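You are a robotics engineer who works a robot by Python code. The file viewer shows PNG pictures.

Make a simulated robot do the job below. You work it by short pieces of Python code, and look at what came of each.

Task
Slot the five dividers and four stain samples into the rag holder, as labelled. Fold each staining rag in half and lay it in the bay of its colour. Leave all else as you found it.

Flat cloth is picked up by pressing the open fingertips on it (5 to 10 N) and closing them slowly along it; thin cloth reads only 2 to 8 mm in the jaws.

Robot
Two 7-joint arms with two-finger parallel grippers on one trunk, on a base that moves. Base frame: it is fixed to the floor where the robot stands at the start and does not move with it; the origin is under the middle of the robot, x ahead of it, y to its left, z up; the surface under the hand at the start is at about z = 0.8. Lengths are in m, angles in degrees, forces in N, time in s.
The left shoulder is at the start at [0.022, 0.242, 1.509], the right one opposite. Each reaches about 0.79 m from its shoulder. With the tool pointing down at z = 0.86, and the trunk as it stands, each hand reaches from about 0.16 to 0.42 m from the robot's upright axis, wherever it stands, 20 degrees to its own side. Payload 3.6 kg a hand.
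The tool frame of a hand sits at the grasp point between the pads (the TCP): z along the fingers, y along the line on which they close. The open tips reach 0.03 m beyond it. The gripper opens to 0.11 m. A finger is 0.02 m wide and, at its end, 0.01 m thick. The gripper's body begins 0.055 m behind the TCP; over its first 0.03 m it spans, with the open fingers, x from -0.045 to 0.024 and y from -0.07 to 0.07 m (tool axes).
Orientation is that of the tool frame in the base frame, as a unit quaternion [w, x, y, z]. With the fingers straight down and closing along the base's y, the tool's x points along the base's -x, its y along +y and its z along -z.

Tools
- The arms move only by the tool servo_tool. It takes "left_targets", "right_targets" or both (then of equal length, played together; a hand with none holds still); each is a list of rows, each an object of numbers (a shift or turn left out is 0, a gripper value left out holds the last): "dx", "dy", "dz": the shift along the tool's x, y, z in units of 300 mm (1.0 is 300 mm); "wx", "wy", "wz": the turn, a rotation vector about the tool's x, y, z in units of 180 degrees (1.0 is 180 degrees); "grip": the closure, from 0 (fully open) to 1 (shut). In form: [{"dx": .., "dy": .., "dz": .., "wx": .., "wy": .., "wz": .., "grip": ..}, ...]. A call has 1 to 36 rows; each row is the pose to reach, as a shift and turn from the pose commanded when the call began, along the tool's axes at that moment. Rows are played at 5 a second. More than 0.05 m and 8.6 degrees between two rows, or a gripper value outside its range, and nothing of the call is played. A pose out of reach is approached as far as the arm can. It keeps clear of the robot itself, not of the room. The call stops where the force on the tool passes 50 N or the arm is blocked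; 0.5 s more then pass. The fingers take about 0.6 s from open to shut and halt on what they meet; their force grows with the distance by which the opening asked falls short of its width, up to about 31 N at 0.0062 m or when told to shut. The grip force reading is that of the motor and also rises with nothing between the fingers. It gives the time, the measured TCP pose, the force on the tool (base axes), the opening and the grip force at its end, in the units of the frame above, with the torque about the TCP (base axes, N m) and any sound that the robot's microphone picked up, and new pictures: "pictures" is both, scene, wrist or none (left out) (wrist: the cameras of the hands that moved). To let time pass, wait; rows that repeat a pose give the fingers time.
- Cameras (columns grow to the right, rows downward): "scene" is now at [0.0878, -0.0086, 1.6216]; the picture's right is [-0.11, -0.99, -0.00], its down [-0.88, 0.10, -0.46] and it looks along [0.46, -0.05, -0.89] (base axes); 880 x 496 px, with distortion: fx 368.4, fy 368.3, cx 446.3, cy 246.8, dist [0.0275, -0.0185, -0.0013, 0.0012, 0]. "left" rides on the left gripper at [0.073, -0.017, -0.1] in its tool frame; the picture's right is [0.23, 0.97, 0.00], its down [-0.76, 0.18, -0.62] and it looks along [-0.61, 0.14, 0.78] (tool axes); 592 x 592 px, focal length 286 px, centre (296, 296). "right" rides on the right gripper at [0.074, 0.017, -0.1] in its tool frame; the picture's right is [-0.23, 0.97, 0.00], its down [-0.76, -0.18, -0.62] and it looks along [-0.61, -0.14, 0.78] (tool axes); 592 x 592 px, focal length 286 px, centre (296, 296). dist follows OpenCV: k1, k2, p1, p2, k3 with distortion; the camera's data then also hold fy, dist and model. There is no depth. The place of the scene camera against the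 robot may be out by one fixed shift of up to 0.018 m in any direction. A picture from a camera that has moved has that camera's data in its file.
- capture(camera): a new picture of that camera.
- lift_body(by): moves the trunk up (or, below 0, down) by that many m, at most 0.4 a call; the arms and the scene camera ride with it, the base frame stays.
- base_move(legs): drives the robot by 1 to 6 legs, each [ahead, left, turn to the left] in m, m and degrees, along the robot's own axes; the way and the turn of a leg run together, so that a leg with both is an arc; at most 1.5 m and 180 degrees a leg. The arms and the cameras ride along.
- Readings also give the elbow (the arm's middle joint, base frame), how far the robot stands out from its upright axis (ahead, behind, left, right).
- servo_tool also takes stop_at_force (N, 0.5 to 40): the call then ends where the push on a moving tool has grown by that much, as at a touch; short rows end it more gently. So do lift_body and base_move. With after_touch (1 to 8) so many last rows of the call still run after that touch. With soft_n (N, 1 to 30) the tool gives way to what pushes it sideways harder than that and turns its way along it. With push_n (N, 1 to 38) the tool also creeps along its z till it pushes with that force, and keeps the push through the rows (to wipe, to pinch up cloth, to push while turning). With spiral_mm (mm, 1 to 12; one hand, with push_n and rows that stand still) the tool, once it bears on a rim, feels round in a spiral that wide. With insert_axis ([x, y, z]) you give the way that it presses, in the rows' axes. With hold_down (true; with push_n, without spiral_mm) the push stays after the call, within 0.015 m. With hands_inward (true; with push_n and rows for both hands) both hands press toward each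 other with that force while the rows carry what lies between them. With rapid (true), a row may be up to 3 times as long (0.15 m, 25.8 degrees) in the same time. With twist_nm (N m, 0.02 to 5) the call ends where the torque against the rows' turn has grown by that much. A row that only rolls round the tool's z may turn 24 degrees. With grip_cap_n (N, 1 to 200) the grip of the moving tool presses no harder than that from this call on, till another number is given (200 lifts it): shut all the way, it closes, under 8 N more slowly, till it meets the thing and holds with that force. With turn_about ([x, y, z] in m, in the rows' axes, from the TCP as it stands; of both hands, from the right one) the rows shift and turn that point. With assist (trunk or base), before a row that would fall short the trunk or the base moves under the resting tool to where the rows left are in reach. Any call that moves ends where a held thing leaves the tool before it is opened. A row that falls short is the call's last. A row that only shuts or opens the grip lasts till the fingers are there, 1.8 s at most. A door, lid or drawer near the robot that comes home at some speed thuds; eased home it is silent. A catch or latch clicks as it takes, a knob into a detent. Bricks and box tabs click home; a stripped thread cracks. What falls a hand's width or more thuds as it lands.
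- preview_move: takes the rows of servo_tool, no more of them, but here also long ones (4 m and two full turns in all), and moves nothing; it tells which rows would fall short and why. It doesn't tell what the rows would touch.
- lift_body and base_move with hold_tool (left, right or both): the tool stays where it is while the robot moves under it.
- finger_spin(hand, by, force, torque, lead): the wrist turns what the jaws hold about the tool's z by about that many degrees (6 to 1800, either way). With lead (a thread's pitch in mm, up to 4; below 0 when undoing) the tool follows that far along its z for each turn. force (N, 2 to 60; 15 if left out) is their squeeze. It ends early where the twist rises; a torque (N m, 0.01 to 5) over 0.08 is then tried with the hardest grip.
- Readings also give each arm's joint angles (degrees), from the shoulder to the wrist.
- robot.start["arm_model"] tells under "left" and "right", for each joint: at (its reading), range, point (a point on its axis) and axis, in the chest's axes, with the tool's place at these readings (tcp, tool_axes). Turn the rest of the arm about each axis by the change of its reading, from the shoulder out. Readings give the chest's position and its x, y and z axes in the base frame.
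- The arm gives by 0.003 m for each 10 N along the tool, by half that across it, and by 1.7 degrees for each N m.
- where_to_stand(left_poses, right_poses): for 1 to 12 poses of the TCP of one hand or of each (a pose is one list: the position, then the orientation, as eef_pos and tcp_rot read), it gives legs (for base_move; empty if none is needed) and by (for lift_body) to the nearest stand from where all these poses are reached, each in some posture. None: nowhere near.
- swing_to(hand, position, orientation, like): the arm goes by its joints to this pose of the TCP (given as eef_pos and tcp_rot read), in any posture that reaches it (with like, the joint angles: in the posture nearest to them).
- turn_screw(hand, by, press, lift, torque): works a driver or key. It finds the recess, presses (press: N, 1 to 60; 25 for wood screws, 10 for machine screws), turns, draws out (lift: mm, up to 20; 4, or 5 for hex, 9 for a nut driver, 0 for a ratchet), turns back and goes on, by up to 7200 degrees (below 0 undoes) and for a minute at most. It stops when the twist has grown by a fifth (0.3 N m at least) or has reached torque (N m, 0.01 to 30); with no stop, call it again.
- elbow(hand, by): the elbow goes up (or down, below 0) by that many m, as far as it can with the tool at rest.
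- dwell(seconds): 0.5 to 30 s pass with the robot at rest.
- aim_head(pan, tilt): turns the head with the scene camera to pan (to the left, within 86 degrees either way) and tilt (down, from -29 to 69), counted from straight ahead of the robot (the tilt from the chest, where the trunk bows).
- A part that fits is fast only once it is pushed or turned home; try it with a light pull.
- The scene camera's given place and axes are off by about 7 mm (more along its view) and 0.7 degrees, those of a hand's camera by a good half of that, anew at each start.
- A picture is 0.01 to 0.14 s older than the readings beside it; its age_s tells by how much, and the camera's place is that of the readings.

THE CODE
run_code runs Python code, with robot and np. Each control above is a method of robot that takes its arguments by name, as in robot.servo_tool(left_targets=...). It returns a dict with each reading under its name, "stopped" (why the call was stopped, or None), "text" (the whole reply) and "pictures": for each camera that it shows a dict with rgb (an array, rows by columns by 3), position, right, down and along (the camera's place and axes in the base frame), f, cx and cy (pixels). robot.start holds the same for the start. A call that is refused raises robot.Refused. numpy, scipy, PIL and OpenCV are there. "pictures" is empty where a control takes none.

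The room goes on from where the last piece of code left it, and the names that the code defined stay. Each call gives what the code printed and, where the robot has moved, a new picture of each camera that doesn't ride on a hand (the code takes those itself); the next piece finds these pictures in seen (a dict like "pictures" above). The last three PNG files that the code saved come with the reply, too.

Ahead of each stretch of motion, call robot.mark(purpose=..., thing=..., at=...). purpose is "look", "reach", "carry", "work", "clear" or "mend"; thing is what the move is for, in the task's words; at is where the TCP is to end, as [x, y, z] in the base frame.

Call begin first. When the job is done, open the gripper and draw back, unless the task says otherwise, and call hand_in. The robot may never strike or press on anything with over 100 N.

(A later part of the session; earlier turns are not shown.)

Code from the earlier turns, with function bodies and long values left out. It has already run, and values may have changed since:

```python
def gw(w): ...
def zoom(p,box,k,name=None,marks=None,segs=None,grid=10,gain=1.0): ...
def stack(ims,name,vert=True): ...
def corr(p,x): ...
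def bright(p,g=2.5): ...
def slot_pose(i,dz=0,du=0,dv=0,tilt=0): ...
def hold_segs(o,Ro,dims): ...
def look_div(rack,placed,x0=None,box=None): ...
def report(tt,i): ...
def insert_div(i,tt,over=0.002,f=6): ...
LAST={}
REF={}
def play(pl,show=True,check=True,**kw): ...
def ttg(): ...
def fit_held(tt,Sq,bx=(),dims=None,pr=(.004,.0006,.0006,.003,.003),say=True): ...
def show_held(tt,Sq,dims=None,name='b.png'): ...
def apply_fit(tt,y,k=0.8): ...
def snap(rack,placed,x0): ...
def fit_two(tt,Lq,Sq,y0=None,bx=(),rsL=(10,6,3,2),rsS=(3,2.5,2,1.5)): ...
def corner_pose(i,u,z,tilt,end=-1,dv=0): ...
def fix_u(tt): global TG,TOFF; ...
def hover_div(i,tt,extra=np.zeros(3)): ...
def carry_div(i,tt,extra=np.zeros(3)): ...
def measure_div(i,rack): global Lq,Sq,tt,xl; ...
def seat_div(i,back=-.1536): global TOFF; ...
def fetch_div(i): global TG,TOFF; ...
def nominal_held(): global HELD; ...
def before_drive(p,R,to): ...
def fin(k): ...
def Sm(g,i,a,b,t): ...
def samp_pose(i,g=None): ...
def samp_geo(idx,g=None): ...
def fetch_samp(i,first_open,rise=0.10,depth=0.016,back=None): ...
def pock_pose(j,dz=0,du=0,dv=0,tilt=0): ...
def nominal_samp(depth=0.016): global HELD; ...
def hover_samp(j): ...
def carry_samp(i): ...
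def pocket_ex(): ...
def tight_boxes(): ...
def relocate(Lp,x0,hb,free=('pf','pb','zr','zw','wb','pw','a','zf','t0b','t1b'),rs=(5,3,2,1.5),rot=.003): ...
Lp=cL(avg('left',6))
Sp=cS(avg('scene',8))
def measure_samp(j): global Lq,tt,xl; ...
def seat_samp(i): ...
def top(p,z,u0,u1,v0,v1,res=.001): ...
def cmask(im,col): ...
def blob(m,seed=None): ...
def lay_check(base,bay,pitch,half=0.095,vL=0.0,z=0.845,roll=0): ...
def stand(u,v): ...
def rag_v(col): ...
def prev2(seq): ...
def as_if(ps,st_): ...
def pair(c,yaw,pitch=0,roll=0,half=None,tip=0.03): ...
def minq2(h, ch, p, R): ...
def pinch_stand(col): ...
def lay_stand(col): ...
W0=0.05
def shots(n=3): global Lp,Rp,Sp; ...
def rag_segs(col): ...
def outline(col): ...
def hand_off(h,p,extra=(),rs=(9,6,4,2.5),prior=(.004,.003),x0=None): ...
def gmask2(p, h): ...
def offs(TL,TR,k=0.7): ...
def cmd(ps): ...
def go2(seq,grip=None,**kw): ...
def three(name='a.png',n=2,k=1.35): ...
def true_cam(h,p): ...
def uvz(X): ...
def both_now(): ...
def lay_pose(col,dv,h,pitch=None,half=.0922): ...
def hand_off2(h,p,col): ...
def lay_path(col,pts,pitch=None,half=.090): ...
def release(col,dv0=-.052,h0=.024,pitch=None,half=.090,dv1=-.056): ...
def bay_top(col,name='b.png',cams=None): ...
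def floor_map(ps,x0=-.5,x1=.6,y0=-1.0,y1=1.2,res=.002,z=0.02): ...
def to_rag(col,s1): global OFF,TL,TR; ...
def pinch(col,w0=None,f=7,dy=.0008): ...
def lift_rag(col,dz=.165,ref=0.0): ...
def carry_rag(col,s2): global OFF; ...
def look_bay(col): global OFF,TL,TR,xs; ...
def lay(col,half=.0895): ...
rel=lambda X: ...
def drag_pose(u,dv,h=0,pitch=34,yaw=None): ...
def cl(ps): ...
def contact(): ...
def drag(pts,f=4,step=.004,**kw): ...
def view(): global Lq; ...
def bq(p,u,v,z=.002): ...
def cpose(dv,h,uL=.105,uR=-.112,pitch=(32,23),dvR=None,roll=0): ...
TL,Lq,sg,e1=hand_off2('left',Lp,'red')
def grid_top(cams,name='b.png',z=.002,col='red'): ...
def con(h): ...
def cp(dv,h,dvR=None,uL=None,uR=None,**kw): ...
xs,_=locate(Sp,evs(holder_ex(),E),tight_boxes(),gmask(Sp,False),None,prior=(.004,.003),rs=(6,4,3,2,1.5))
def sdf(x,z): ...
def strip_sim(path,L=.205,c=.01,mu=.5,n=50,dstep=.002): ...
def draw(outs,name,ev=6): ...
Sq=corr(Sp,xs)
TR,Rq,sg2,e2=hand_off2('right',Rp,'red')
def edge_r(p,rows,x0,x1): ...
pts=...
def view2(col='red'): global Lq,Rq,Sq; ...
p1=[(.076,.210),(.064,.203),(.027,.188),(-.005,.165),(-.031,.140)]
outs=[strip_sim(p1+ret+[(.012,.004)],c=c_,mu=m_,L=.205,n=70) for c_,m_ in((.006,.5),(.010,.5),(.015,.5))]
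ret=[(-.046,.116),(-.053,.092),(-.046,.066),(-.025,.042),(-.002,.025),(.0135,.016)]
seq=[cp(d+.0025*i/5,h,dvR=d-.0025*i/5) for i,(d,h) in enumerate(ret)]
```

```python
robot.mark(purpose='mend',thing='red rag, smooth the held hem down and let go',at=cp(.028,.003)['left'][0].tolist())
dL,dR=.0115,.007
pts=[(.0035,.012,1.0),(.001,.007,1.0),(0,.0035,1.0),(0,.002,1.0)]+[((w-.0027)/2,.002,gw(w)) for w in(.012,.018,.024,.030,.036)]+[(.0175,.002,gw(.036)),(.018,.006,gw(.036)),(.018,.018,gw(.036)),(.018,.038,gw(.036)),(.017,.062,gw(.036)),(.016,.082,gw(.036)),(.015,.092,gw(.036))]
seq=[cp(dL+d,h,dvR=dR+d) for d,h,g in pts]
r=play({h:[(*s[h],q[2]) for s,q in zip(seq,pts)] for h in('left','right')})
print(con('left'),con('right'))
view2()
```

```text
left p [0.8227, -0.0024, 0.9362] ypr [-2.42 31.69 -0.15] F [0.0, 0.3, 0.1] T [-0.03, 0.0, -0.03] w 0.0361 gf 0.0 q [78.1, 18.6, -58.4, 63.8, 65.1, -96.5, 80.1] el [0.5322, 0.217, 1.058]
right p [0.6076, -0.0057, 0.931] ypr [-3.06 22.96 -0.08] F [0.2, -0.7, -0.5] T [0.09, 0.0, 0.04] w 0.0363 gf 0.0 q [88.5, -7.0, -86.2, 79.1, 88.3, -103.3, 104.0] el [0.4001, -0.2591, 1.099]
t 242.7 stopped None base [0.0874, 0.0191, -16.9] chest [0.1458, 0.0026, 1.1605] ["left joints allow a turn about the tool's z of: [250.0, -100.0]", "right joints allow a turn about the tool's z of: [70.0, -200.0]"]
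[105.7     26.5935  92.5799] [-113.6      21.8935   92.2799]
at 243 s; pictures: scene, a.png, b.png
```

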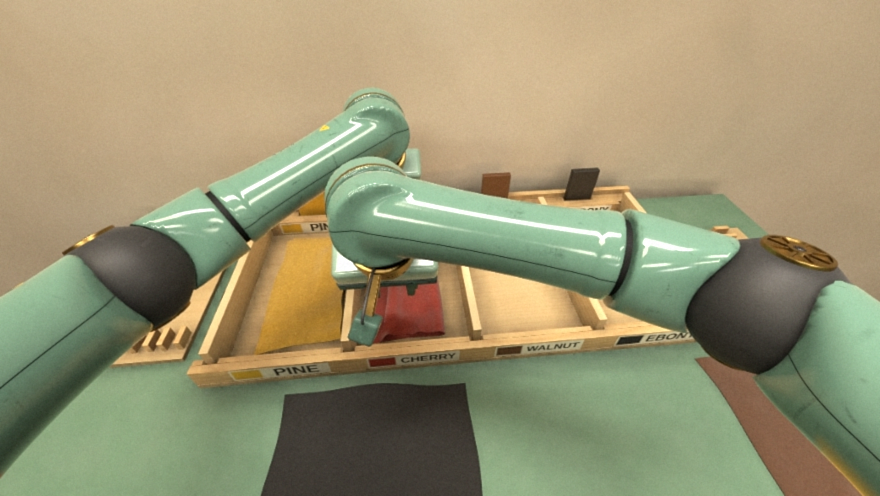

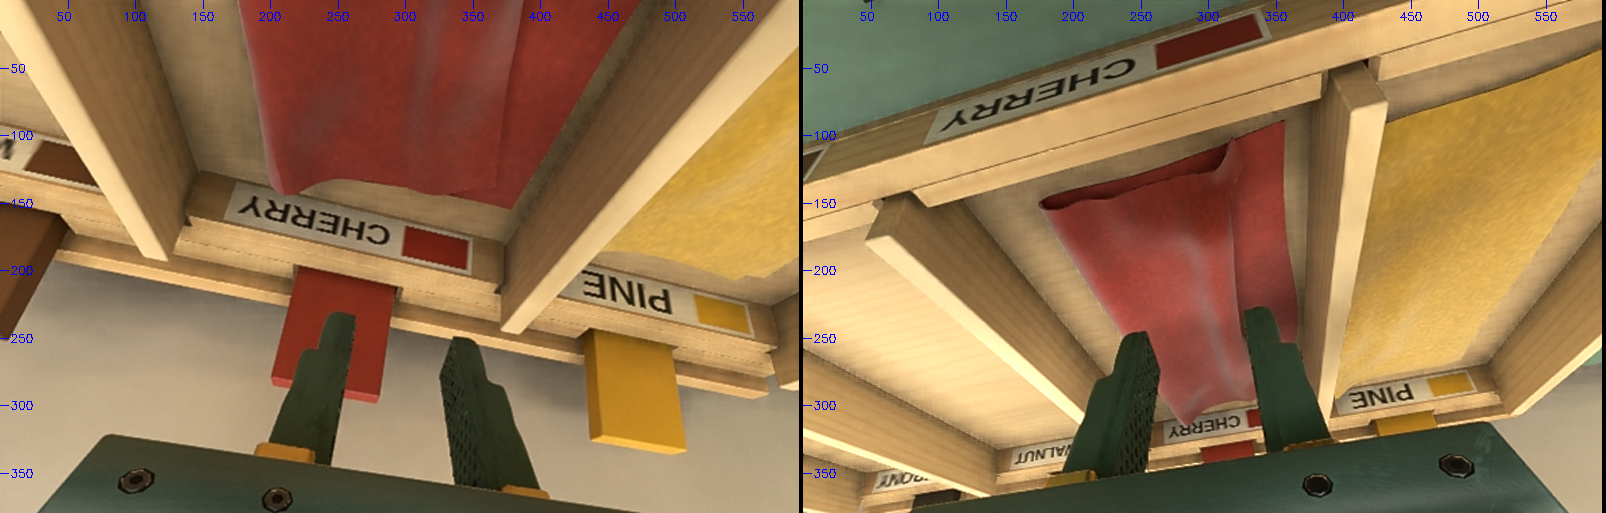

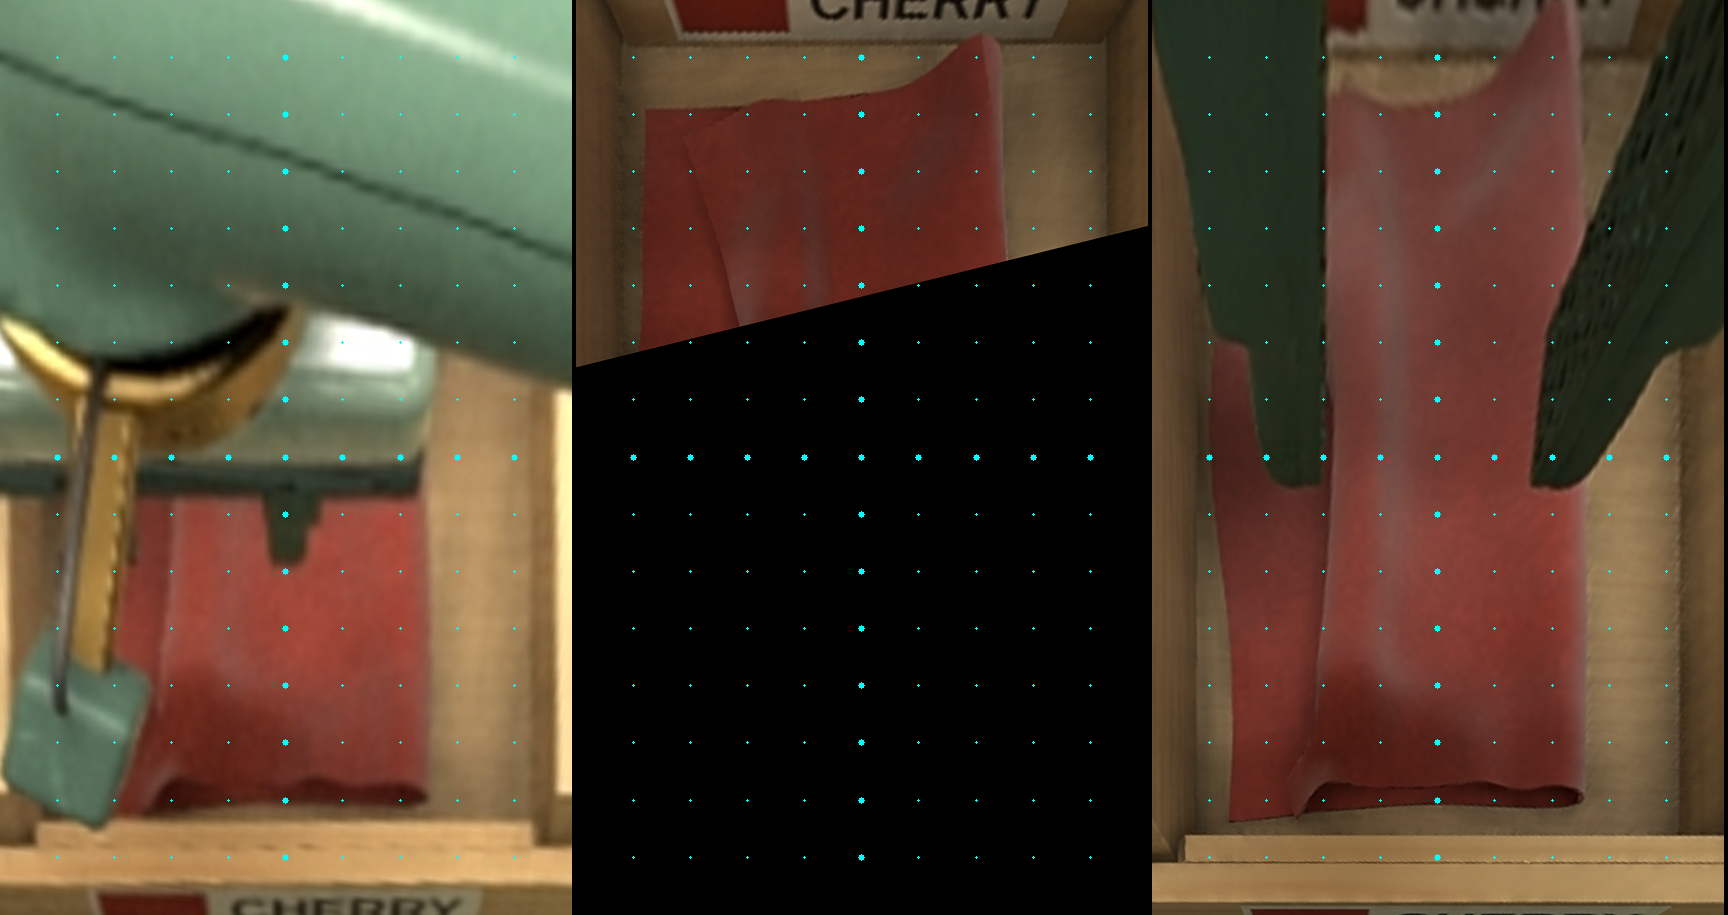

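```python
shots(8)
TL,Lq,sg,e1=hand_off2('left',Lp,'red');TR,Rq,sg2,e2=hand_off2('right',Rp,'red');Sq=corr(Sp,xs)
zoom(bright(Rq,1.7),(170,75,380,310),5,'a.png',grid=20)
zoom(bright(Lq,1.7),(170,0,470,170),5,'b.png',grid=20)
zoom(bright(Sq,1.3),(370,275,455,350),12,'c.png',grid=10)
```

```text
n 192 mad 0.16 shift(base) [-2.1 -2.8 -4.1] rot(base) [ 0.25 -0.02 -0.38]
left tool off [-2.  -3.4 -4. ]
n 205 mad 0.18 shift(base) [-0.9  4.   2.3] rot(base) [ 0.28 -0.04  0.14]
right tool off [-0.8  4.6  2.3]
at 243 s; pictures: a.png, b.png, c.png
```

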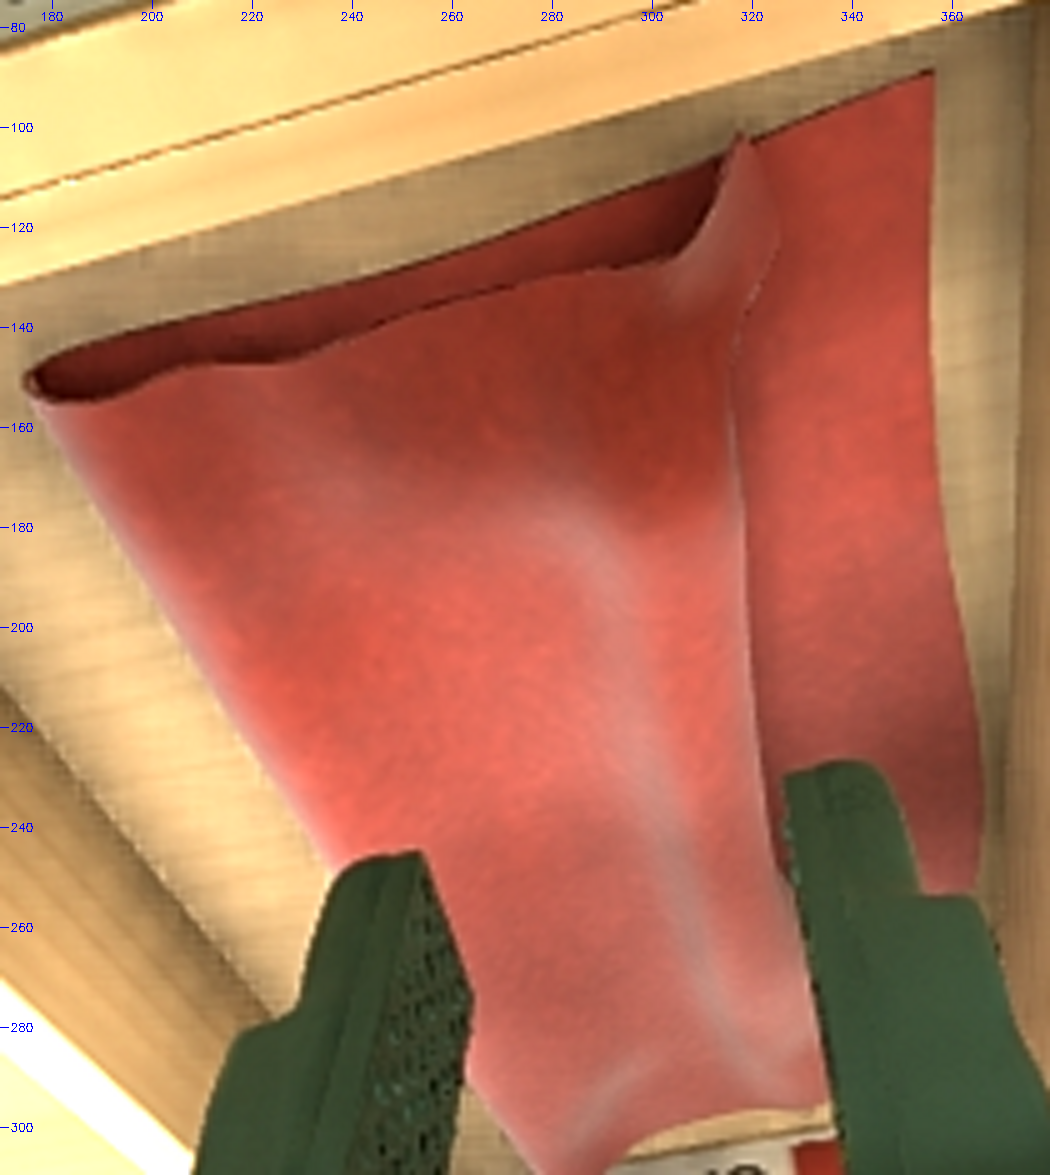

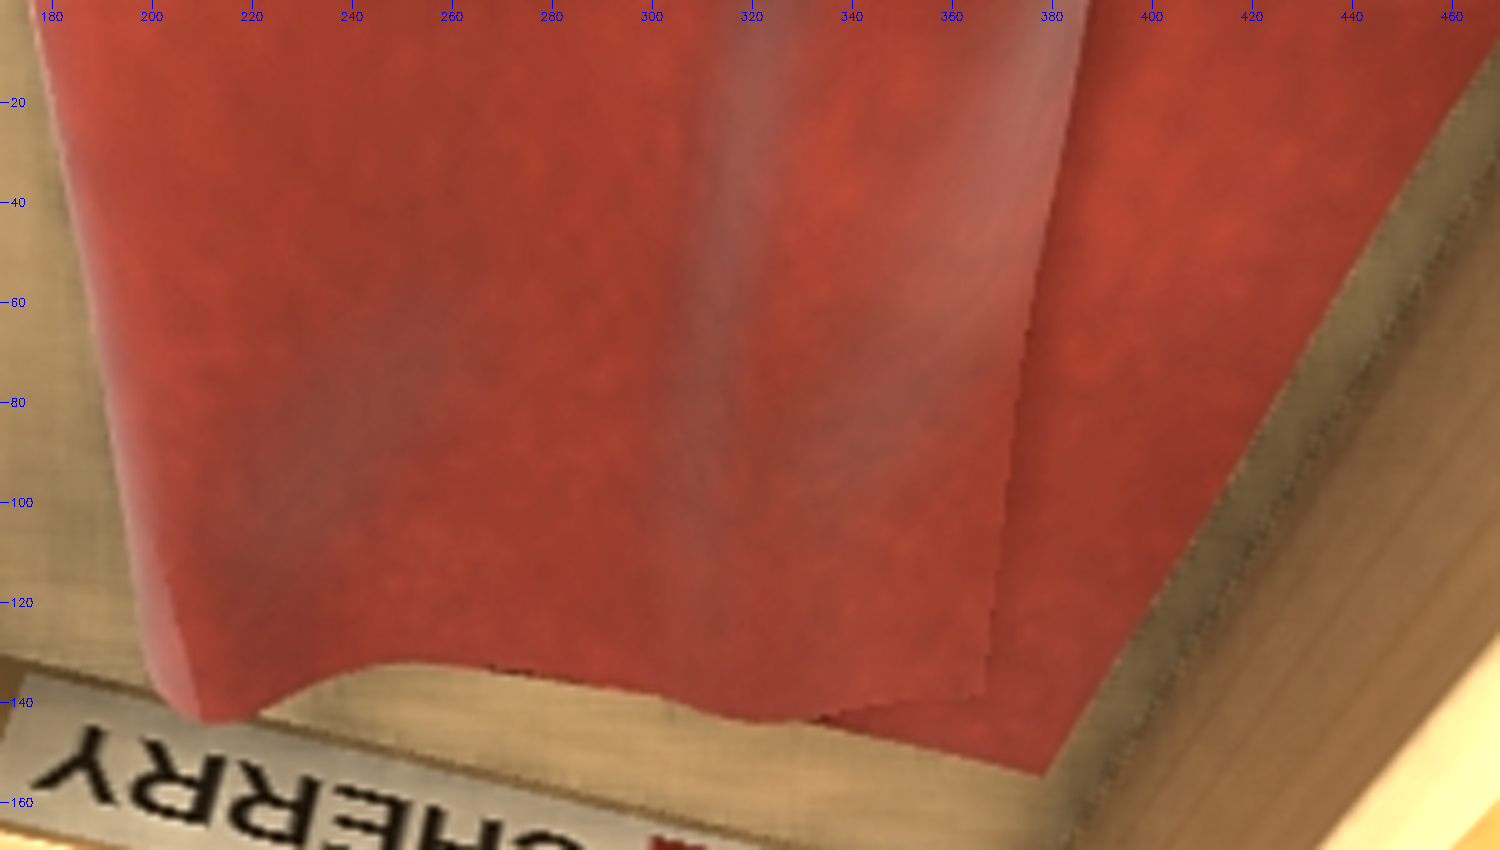

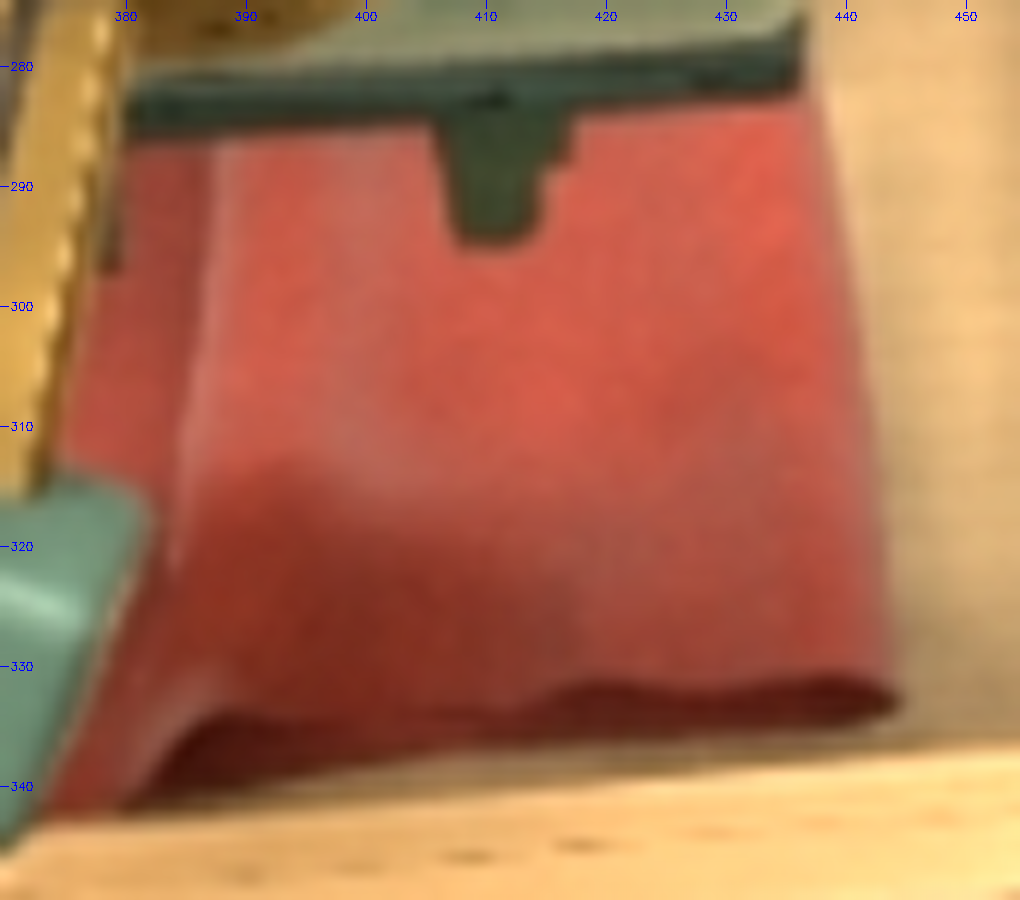

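```python
for n,q in dict(corner=(367,138.5),e1=(374,70),e2=(387,0),f1=(345,141.5),f2=(322,144)).items():print('L',n,bq(Lq,*q,.004))
for n,q in dict(corner=(318,101),e1=(325,122),e2=(316,147),f1=(308,123)).items():print('R',n,bq(Rq,*q,.004),bq(Rq,*q,.012))
def two(uL,dL,uR,dR,h): return cp(dL,h,dvR=dR,uL=uL,uR=uR)
robot.mark(purpose='mend',thing='red rag, stroke the upper edge straight',at=two(.112,.055,-.119,.048,0)['left'][0].tolist())
r=go2([two(.103,.047,-.113,.040,.035),two(.103,.048,-.113,.041,.010)],grip=1.0,step=.02,blend=.01)
pts=[(0,.006),(0,.003),(0,.0005),(0,.0005),(.2,.0005),(.45,.0005),(.7,.0005),(.9,.0005),(1,.0005),(1,.0005)]
seq=[two(.103+.009*t,.048+.007*t,-.113-.0065*t,.041+.007*t,h) for t,h in pts]
r=play({h:[(*s[h],1.0) for s in seq] for h in('left','right')})
print(con('left'),con('right'))
view2()
```

```text
L corner [110.      63.3935]
L e1 [71.3    50.0935]
L e2 [44.6    43.5935]
L f1 [116.1     50.4935]
L f2 [122.3     36.3935]
R corner [-127.2      50.0935] [-131.5      49.5935]
R e1 [-113.5      52.7935] [-118.4      52.1935]
R e2 [-98.      44.5935] [-103.5      44.3935]
R f1 [-115.8      41.8935] [-120.5      41.7935]
left p [0.8201, 0.019, 0.8529] ypr [-2.39 32.41 -0.02] F [-0.1, 0.6, 0.1] T [-0.06, 0.01, -0.06] w 0.0 gf 21.7 q [70.3, 20.7, -60.5, 62.4, 56.4, -83.9, 76.6] el [0.5169, 0.2319, 1.0211]
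right p [0.6088, 0.0135, 0.8483] ypr [-2.77 23.33 -0.37] F [0.3, -0.5, -0.3] T [0.08, 0.02, 0.04] w 0.0 gf 24.0 q [79.8, -11.4, -91.2, 70.1, 76.2, -93.3, 99.0] el [0.3889, -0.231, 1.053]
t 244.3 stopped None base [0.0875, 0.0191, -16.9] chest [0.1458, 0.0025, 1.1605] ["left joints allow a turn about the tool's z of: [260.0, -110.0]", "right joints allow a turn about the tool's z of: [90.0, -200.0]"]
left p [0.8296, 0.0244, 0.8461] ypr [-3.01 31.94 -0.09] F [-2.1, -0.6, 3.1] T [-0.06, 0.02, -0.04] w 0.0 gf 21.5 q [70.7, 19.9, -60.2, 58.0, 56.5, -80.6, 72.4] el [0.5181, 0.2267, 1.023]
right p [0.6036, 0.0195, 0.8414] ypr [-2.79 23.09  0.1 ] F [1.7, -1.7, 4.1] T [0.03, -0.07, 0.03] w 0.0 gf 24.0 q [78.7, -11.9, -91.5, 69.9, 75.3, -92.8, 99.5] el [0.3871, -0.2272, 1.048]
t 246.7 stopped None base [0.0875, 0.0191, -16.9] chest [0.145, 0.0024, 1.1603] ["left joints allow a turn about the tool's z of: [250.0, -110.0]", "right joints allow a turn about the tool's z of: [90.0, -270.0]"]
[111.5     53.6935   2.4799] [-118.7      46.9935    2.6799]
at 247 s; pictures: scene, a.png, b.png
```

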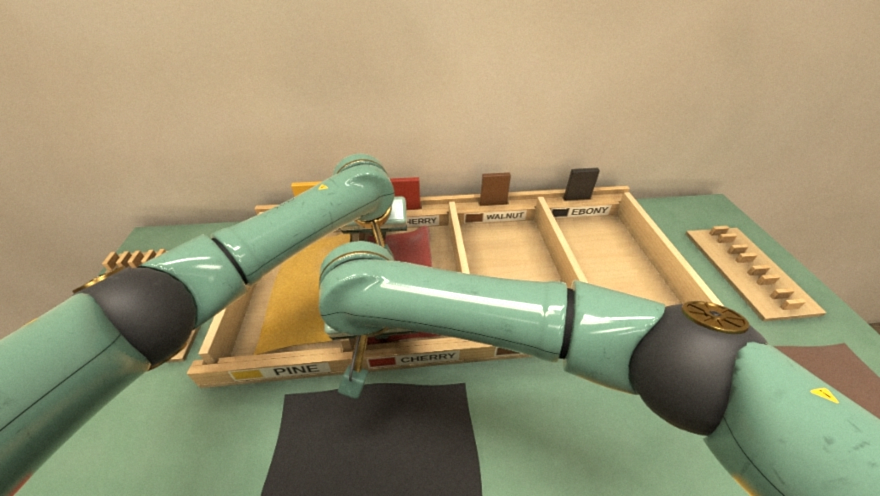

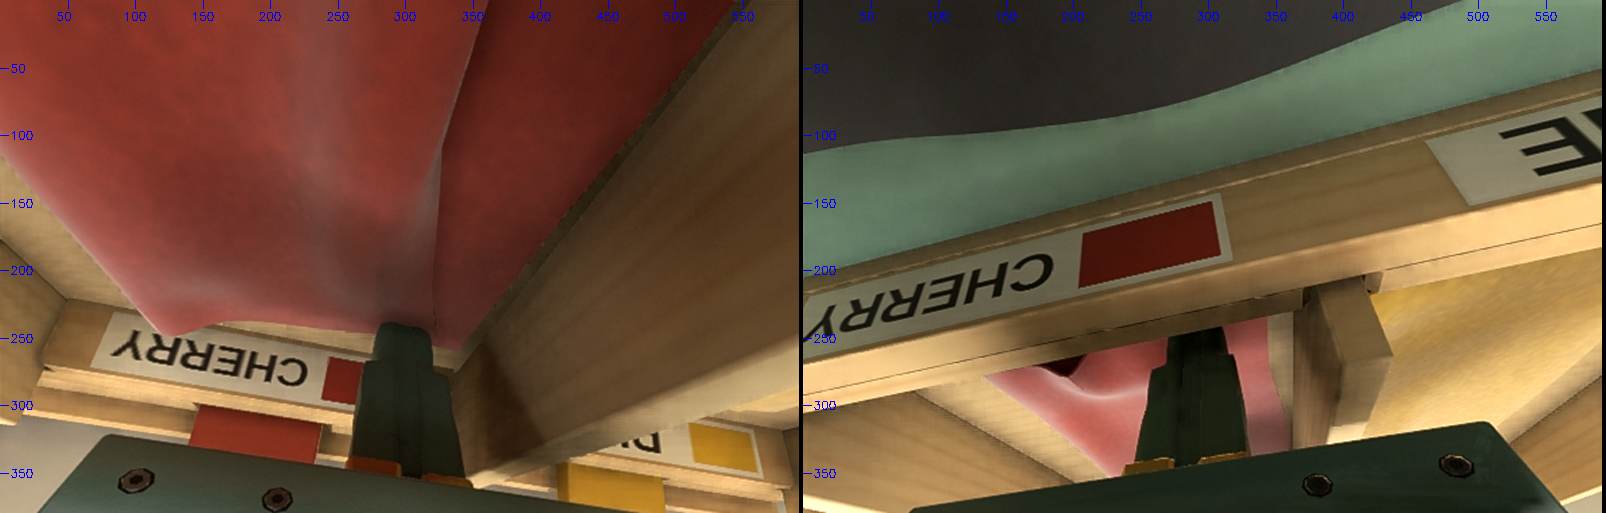

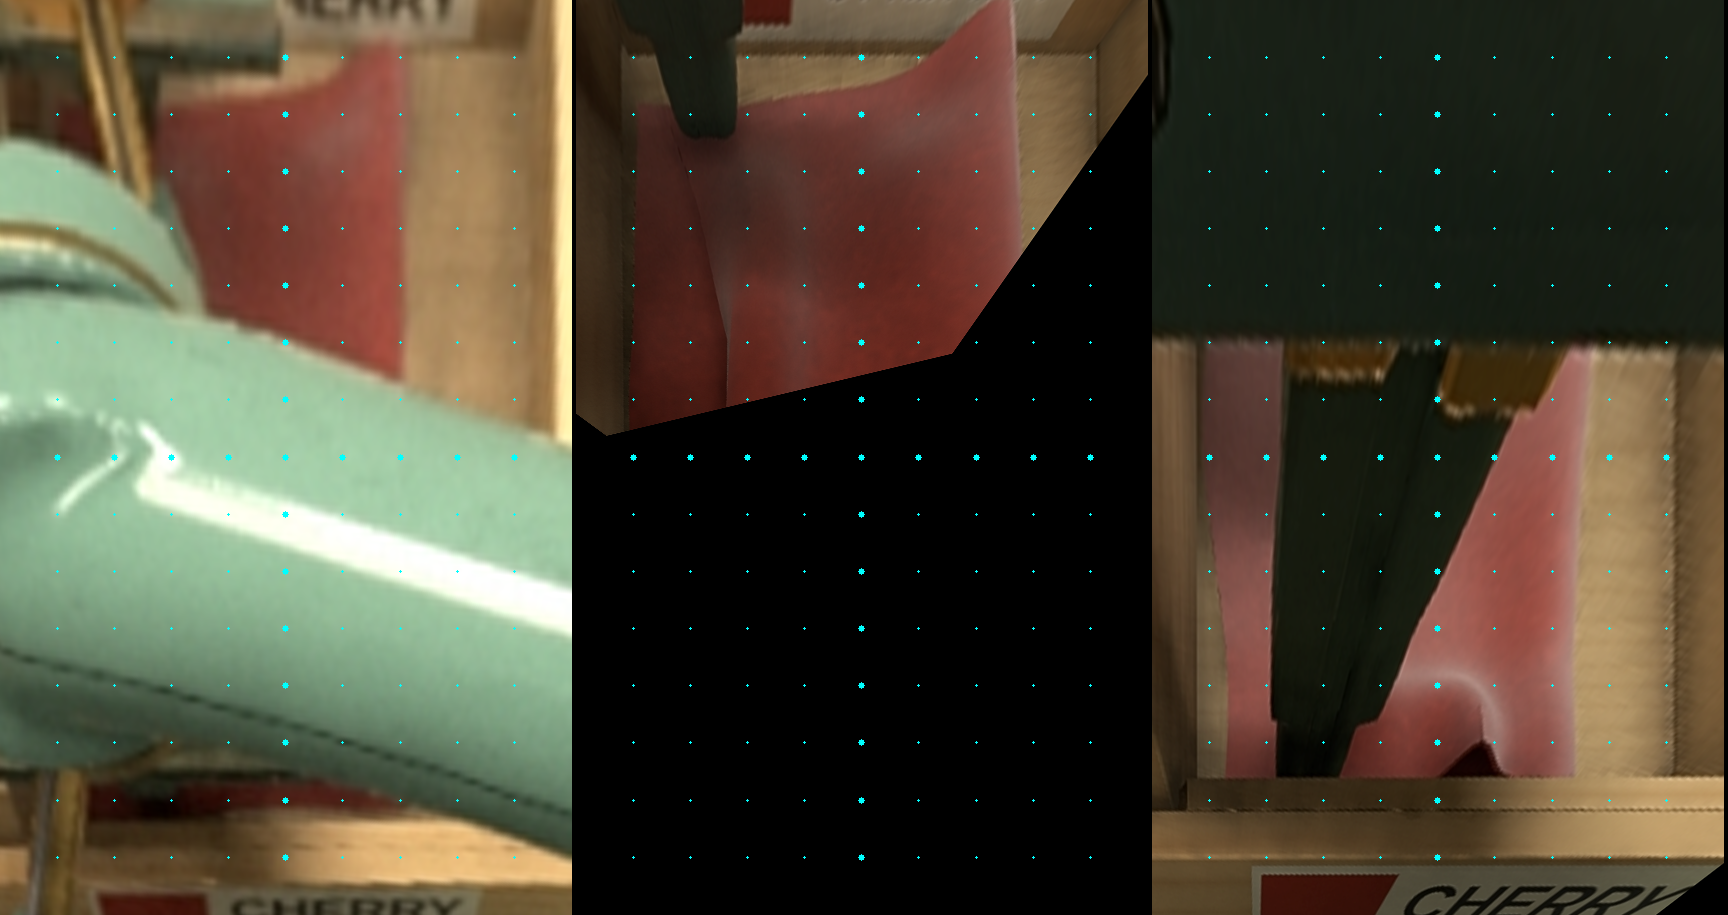

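```python
shots(8);Lq=true_cam('left',Lp);Rq=true_cam('right',Rp)
zoom(bright(Lq,2.0),(220,60,400,280),5,'a.png',grid=20,gain=1.5)
zoom(bright(Rq,1.6),(120,210,400,370),5,'b.png',grid=20)
```

```text
at 247 s; pictures: a.png, b.png
```

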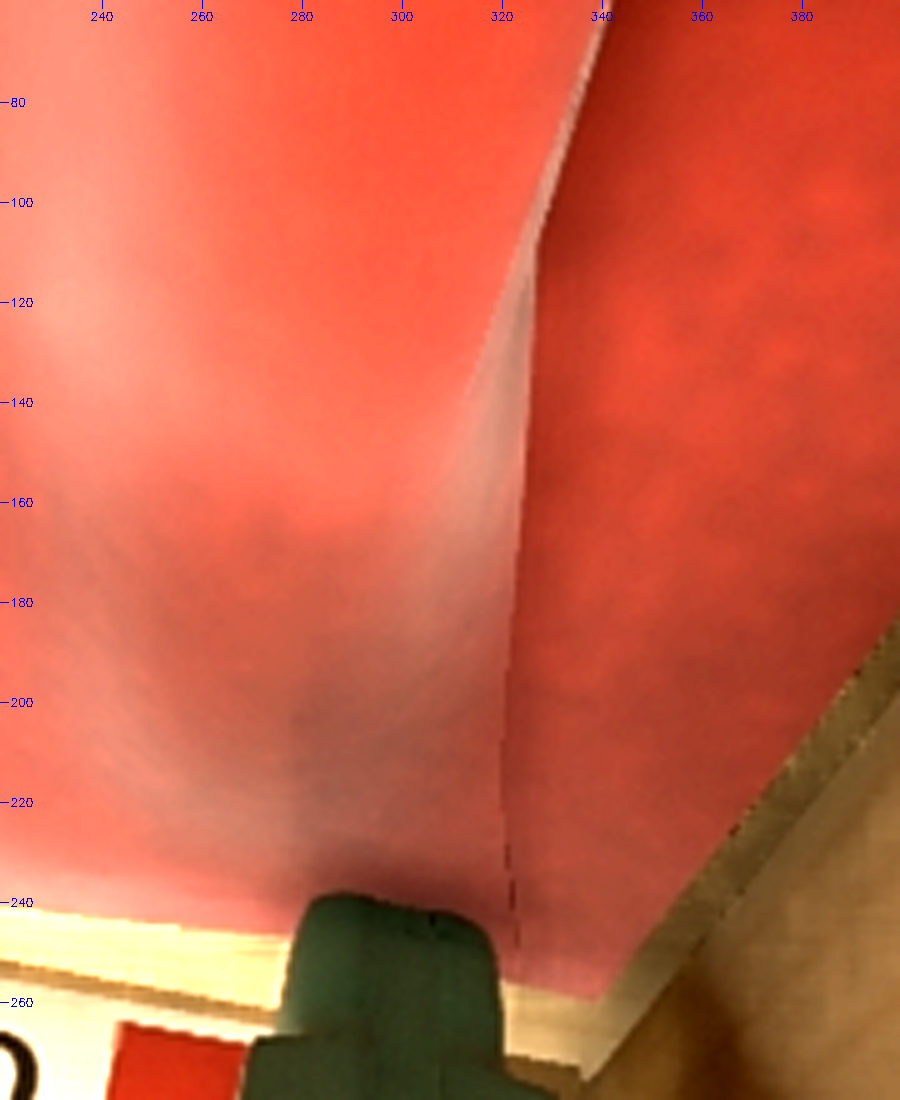

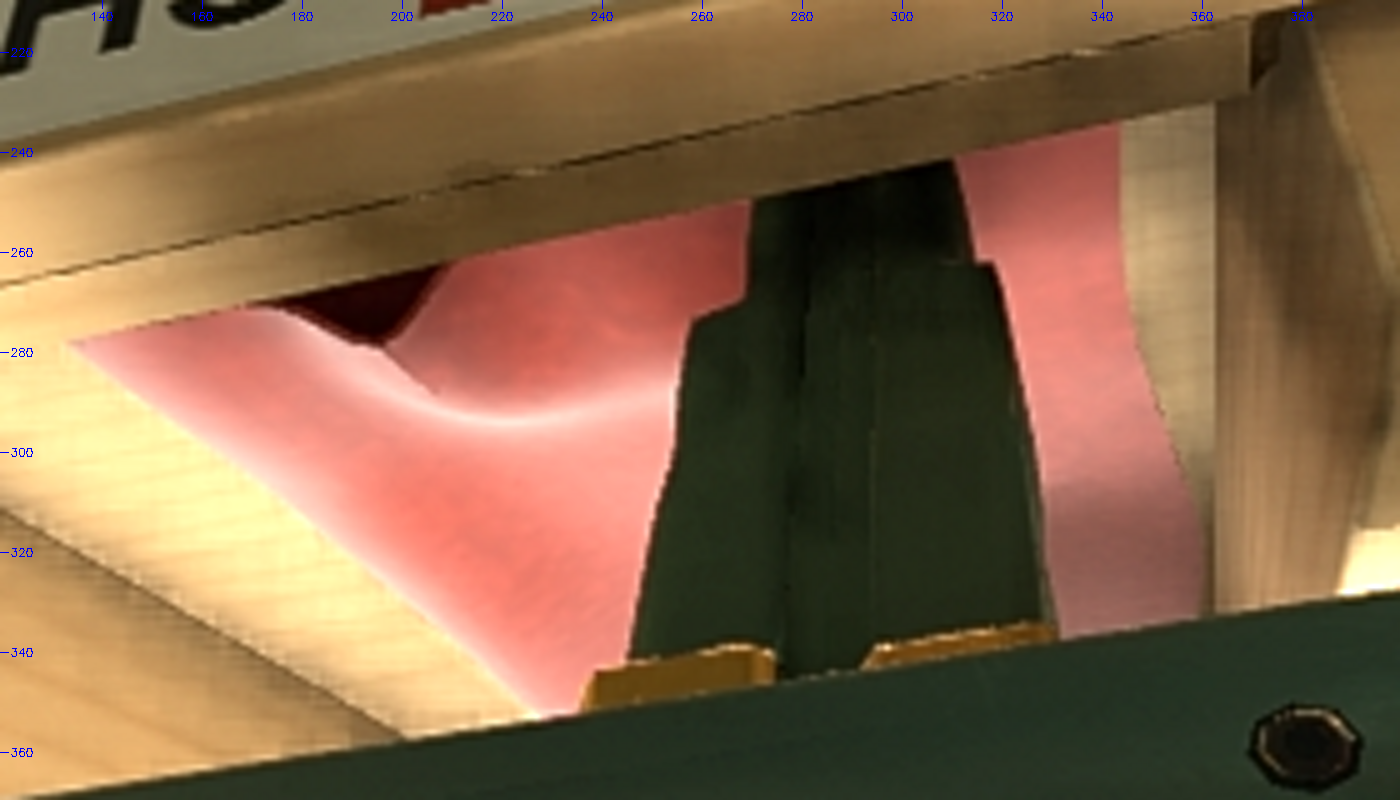

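```python
for h in('left','right'):REF[h]=LAST[h]
pts=[.25,.55,.85,1,1]
seq=[two(.112+.007*t,.055+.003*t,-.1195-.005*t,.048+.004*t,.0001) for t in pts]
robot.mark(purpose='mend',thing='red rag, stroke the upper edge straight',at=seq[-1]['left'][0].tolist())
r=play({h:[(*s[h],1.0) for s in seq] for h in('left','right')})
print(con('left'),con('right'))
view2()
zoom(bright(Lq,2.0),(200,0,450,280),4,'c.png',grid=20,gain=1.5)
```

```text
left p [0.8358, 0.0266, 0.8463] ypr [-3.01 31.94 -0.09] F [-3.3, -0.4, 5.2] T [-0.03, 0.06, -0.01] w 0.0 gf 22.2 q [71.4, 19.1, -60.0, 55.3, 56.5, -79.0, 70.4] el [0.5189, 0.2229, 1.0252]
right p [0.599, 0.0233, 0.8411] ypr [-2.79 23.2   0.1 ] F [2.4, -2.2, 5.7] T [0.01, -0.14, 0.03] w 0.0 gf 24.3 q [78.5, -12.2, -91.8, 70.5, 75.2, -93.4, 100.7] el [0.3859, -0.225, 1.0469]
t 247.7 stopped None base [0.0874, 0.0191, -16.9] chest [0.1446, 0.0024, 1.1604] ["left joints allow a turn about the tool's z of: [250.0, -110.0]", "right joints allow a turn about the tool's z of: [80.0, -270.0]"]
[117.6     56.0935   2.6799] [-123.4      50.5935    2.3799]
at 248 s; pictures: scene, a.png, b.png, c.png
```

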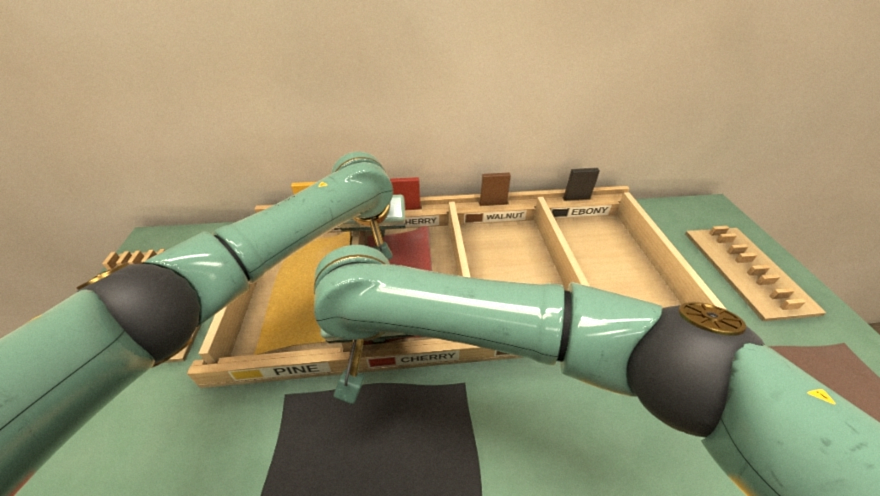

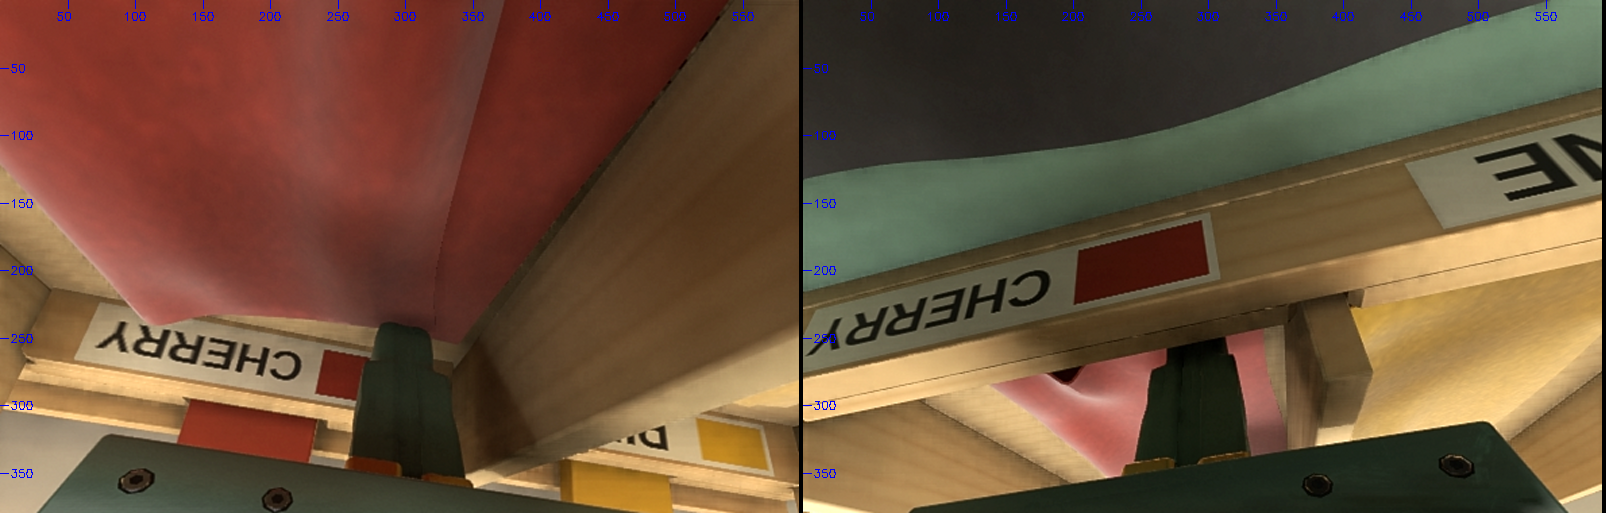

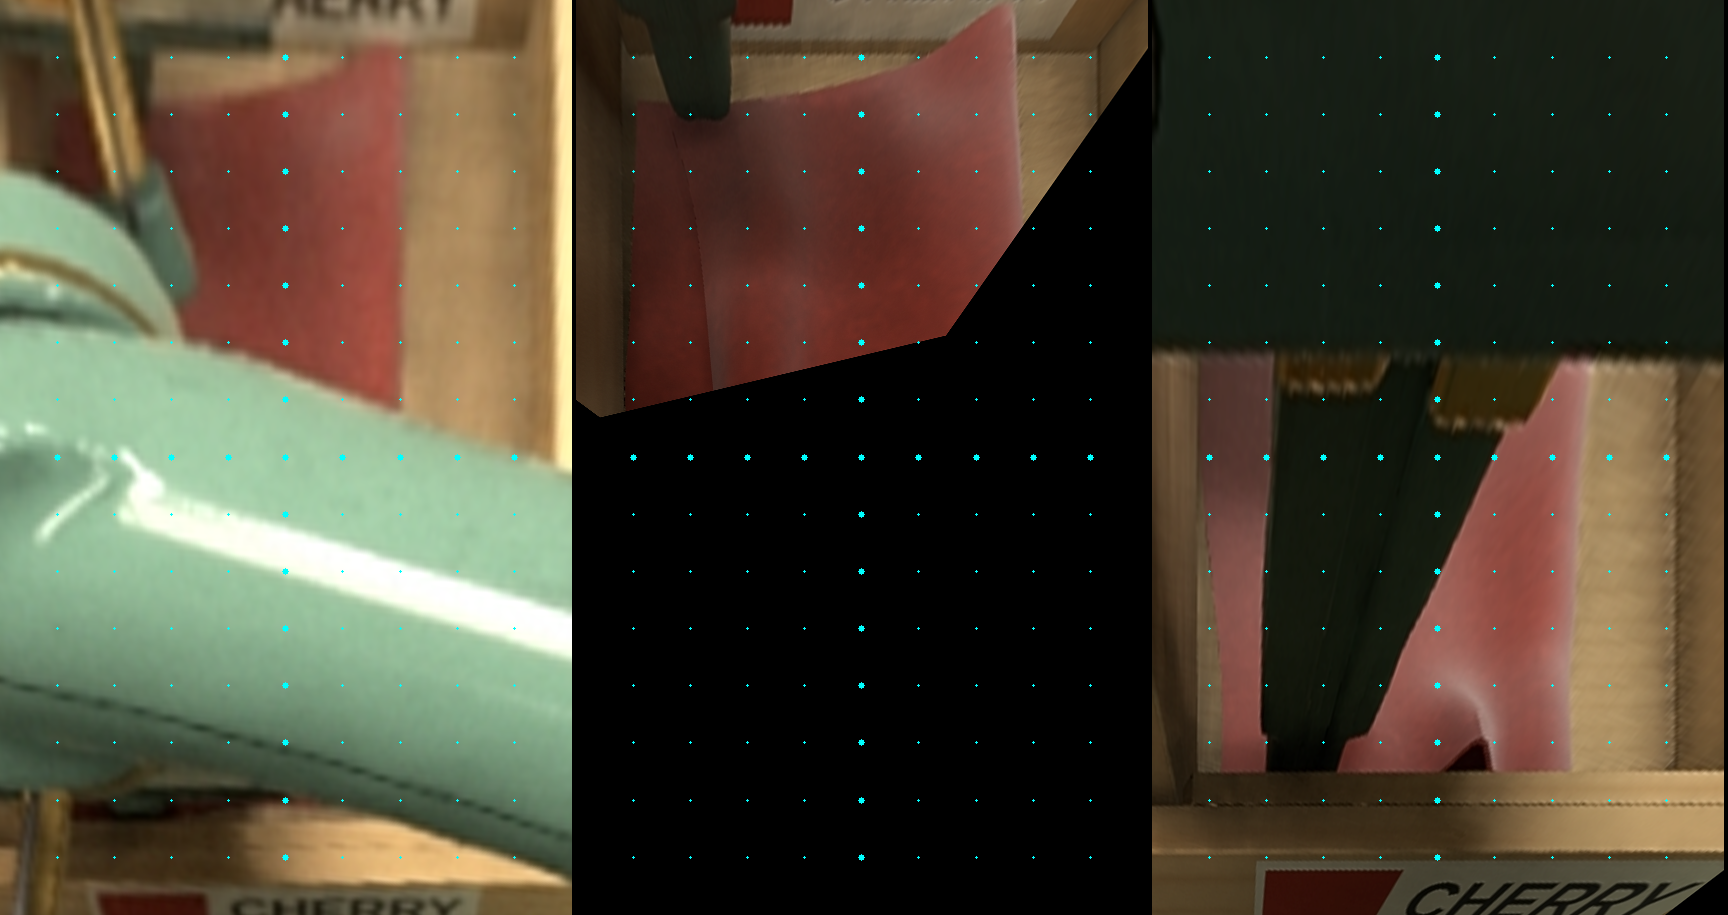

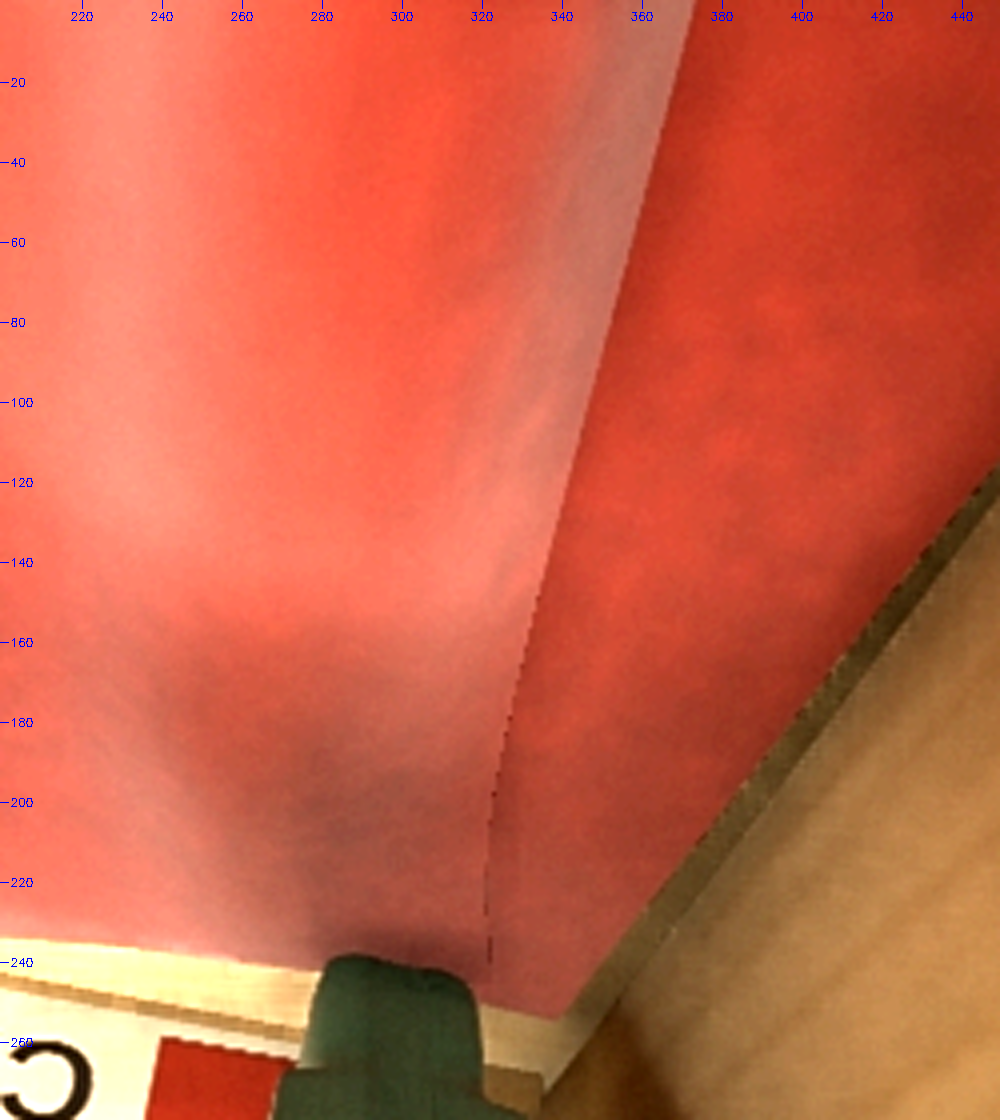

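```python
for h in('left','right'):REF[h]=LAST[h]
pts=[(.1185,.0575,-.124,.0515,.005,1.0),(.118,.0575,-.1235,.0515,.016,1.0),(.114,.058,-.120,.053,.038,1.0),(.108,.058,-.115,.055,.066,gw(.02)),(.10,.058,-.108,.057,.095,gw(W0)),(.094,.058,-.102,.058,.118,gw(W0)),(.09,.058,-.098,.058,.128,gw(W0))]
seq=[two(*q[:5]) for q in pts]
robot.mark(purpose='clear',thing='red rag',at=seq[-1]['left'][0].tolist())
r=play({h:[(*s[h],q[5]) for s,q in zip(seq,pts)] for h in('left','right')})
view2();shots(6);Rq=true_cam('right',Rp)
zoom(bright(Rq,1.6),(140,30,370,310),4,'c.png',grid=20)
```

```text
left p [0.8088, 0.0295, 0.9721] ypr [-3.04 32.05 -0.2 ] F [0.0, 0.2, -0.3] T [-0.02, -0.02, -0.01] w 0.0497 gf 0.1 q [77.8, 25.4, -55.5, 75.1, 71.2, -105.0, 83.6] el [0.532, 0.254, 1.063]
right p [0.625, 0.0284, 0.9677] ypr [-2.72 22.72  0.43] F [0.2, -0.5, -0.2] T [0.07, 0.01, 0.03] w 0.0497 gf 0.0 q [91.6, -14.8, -82.4, 68.4, 91.1, -105.0, 100.4] el [0.4031, -0.217, 1.1192]
t 249.8 stopped None base [0.0874, 0.0191, -16.9] chest [0.1455, 0.0026, 1.1605] ["left joints allow a turn about the tool's z of: [260.0, -90.0]", "right joints allow a turn about the tool's z of: [70.0, -180.0]"]
at 250 s; pictures: scene, a.png, b.png, c.png
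```

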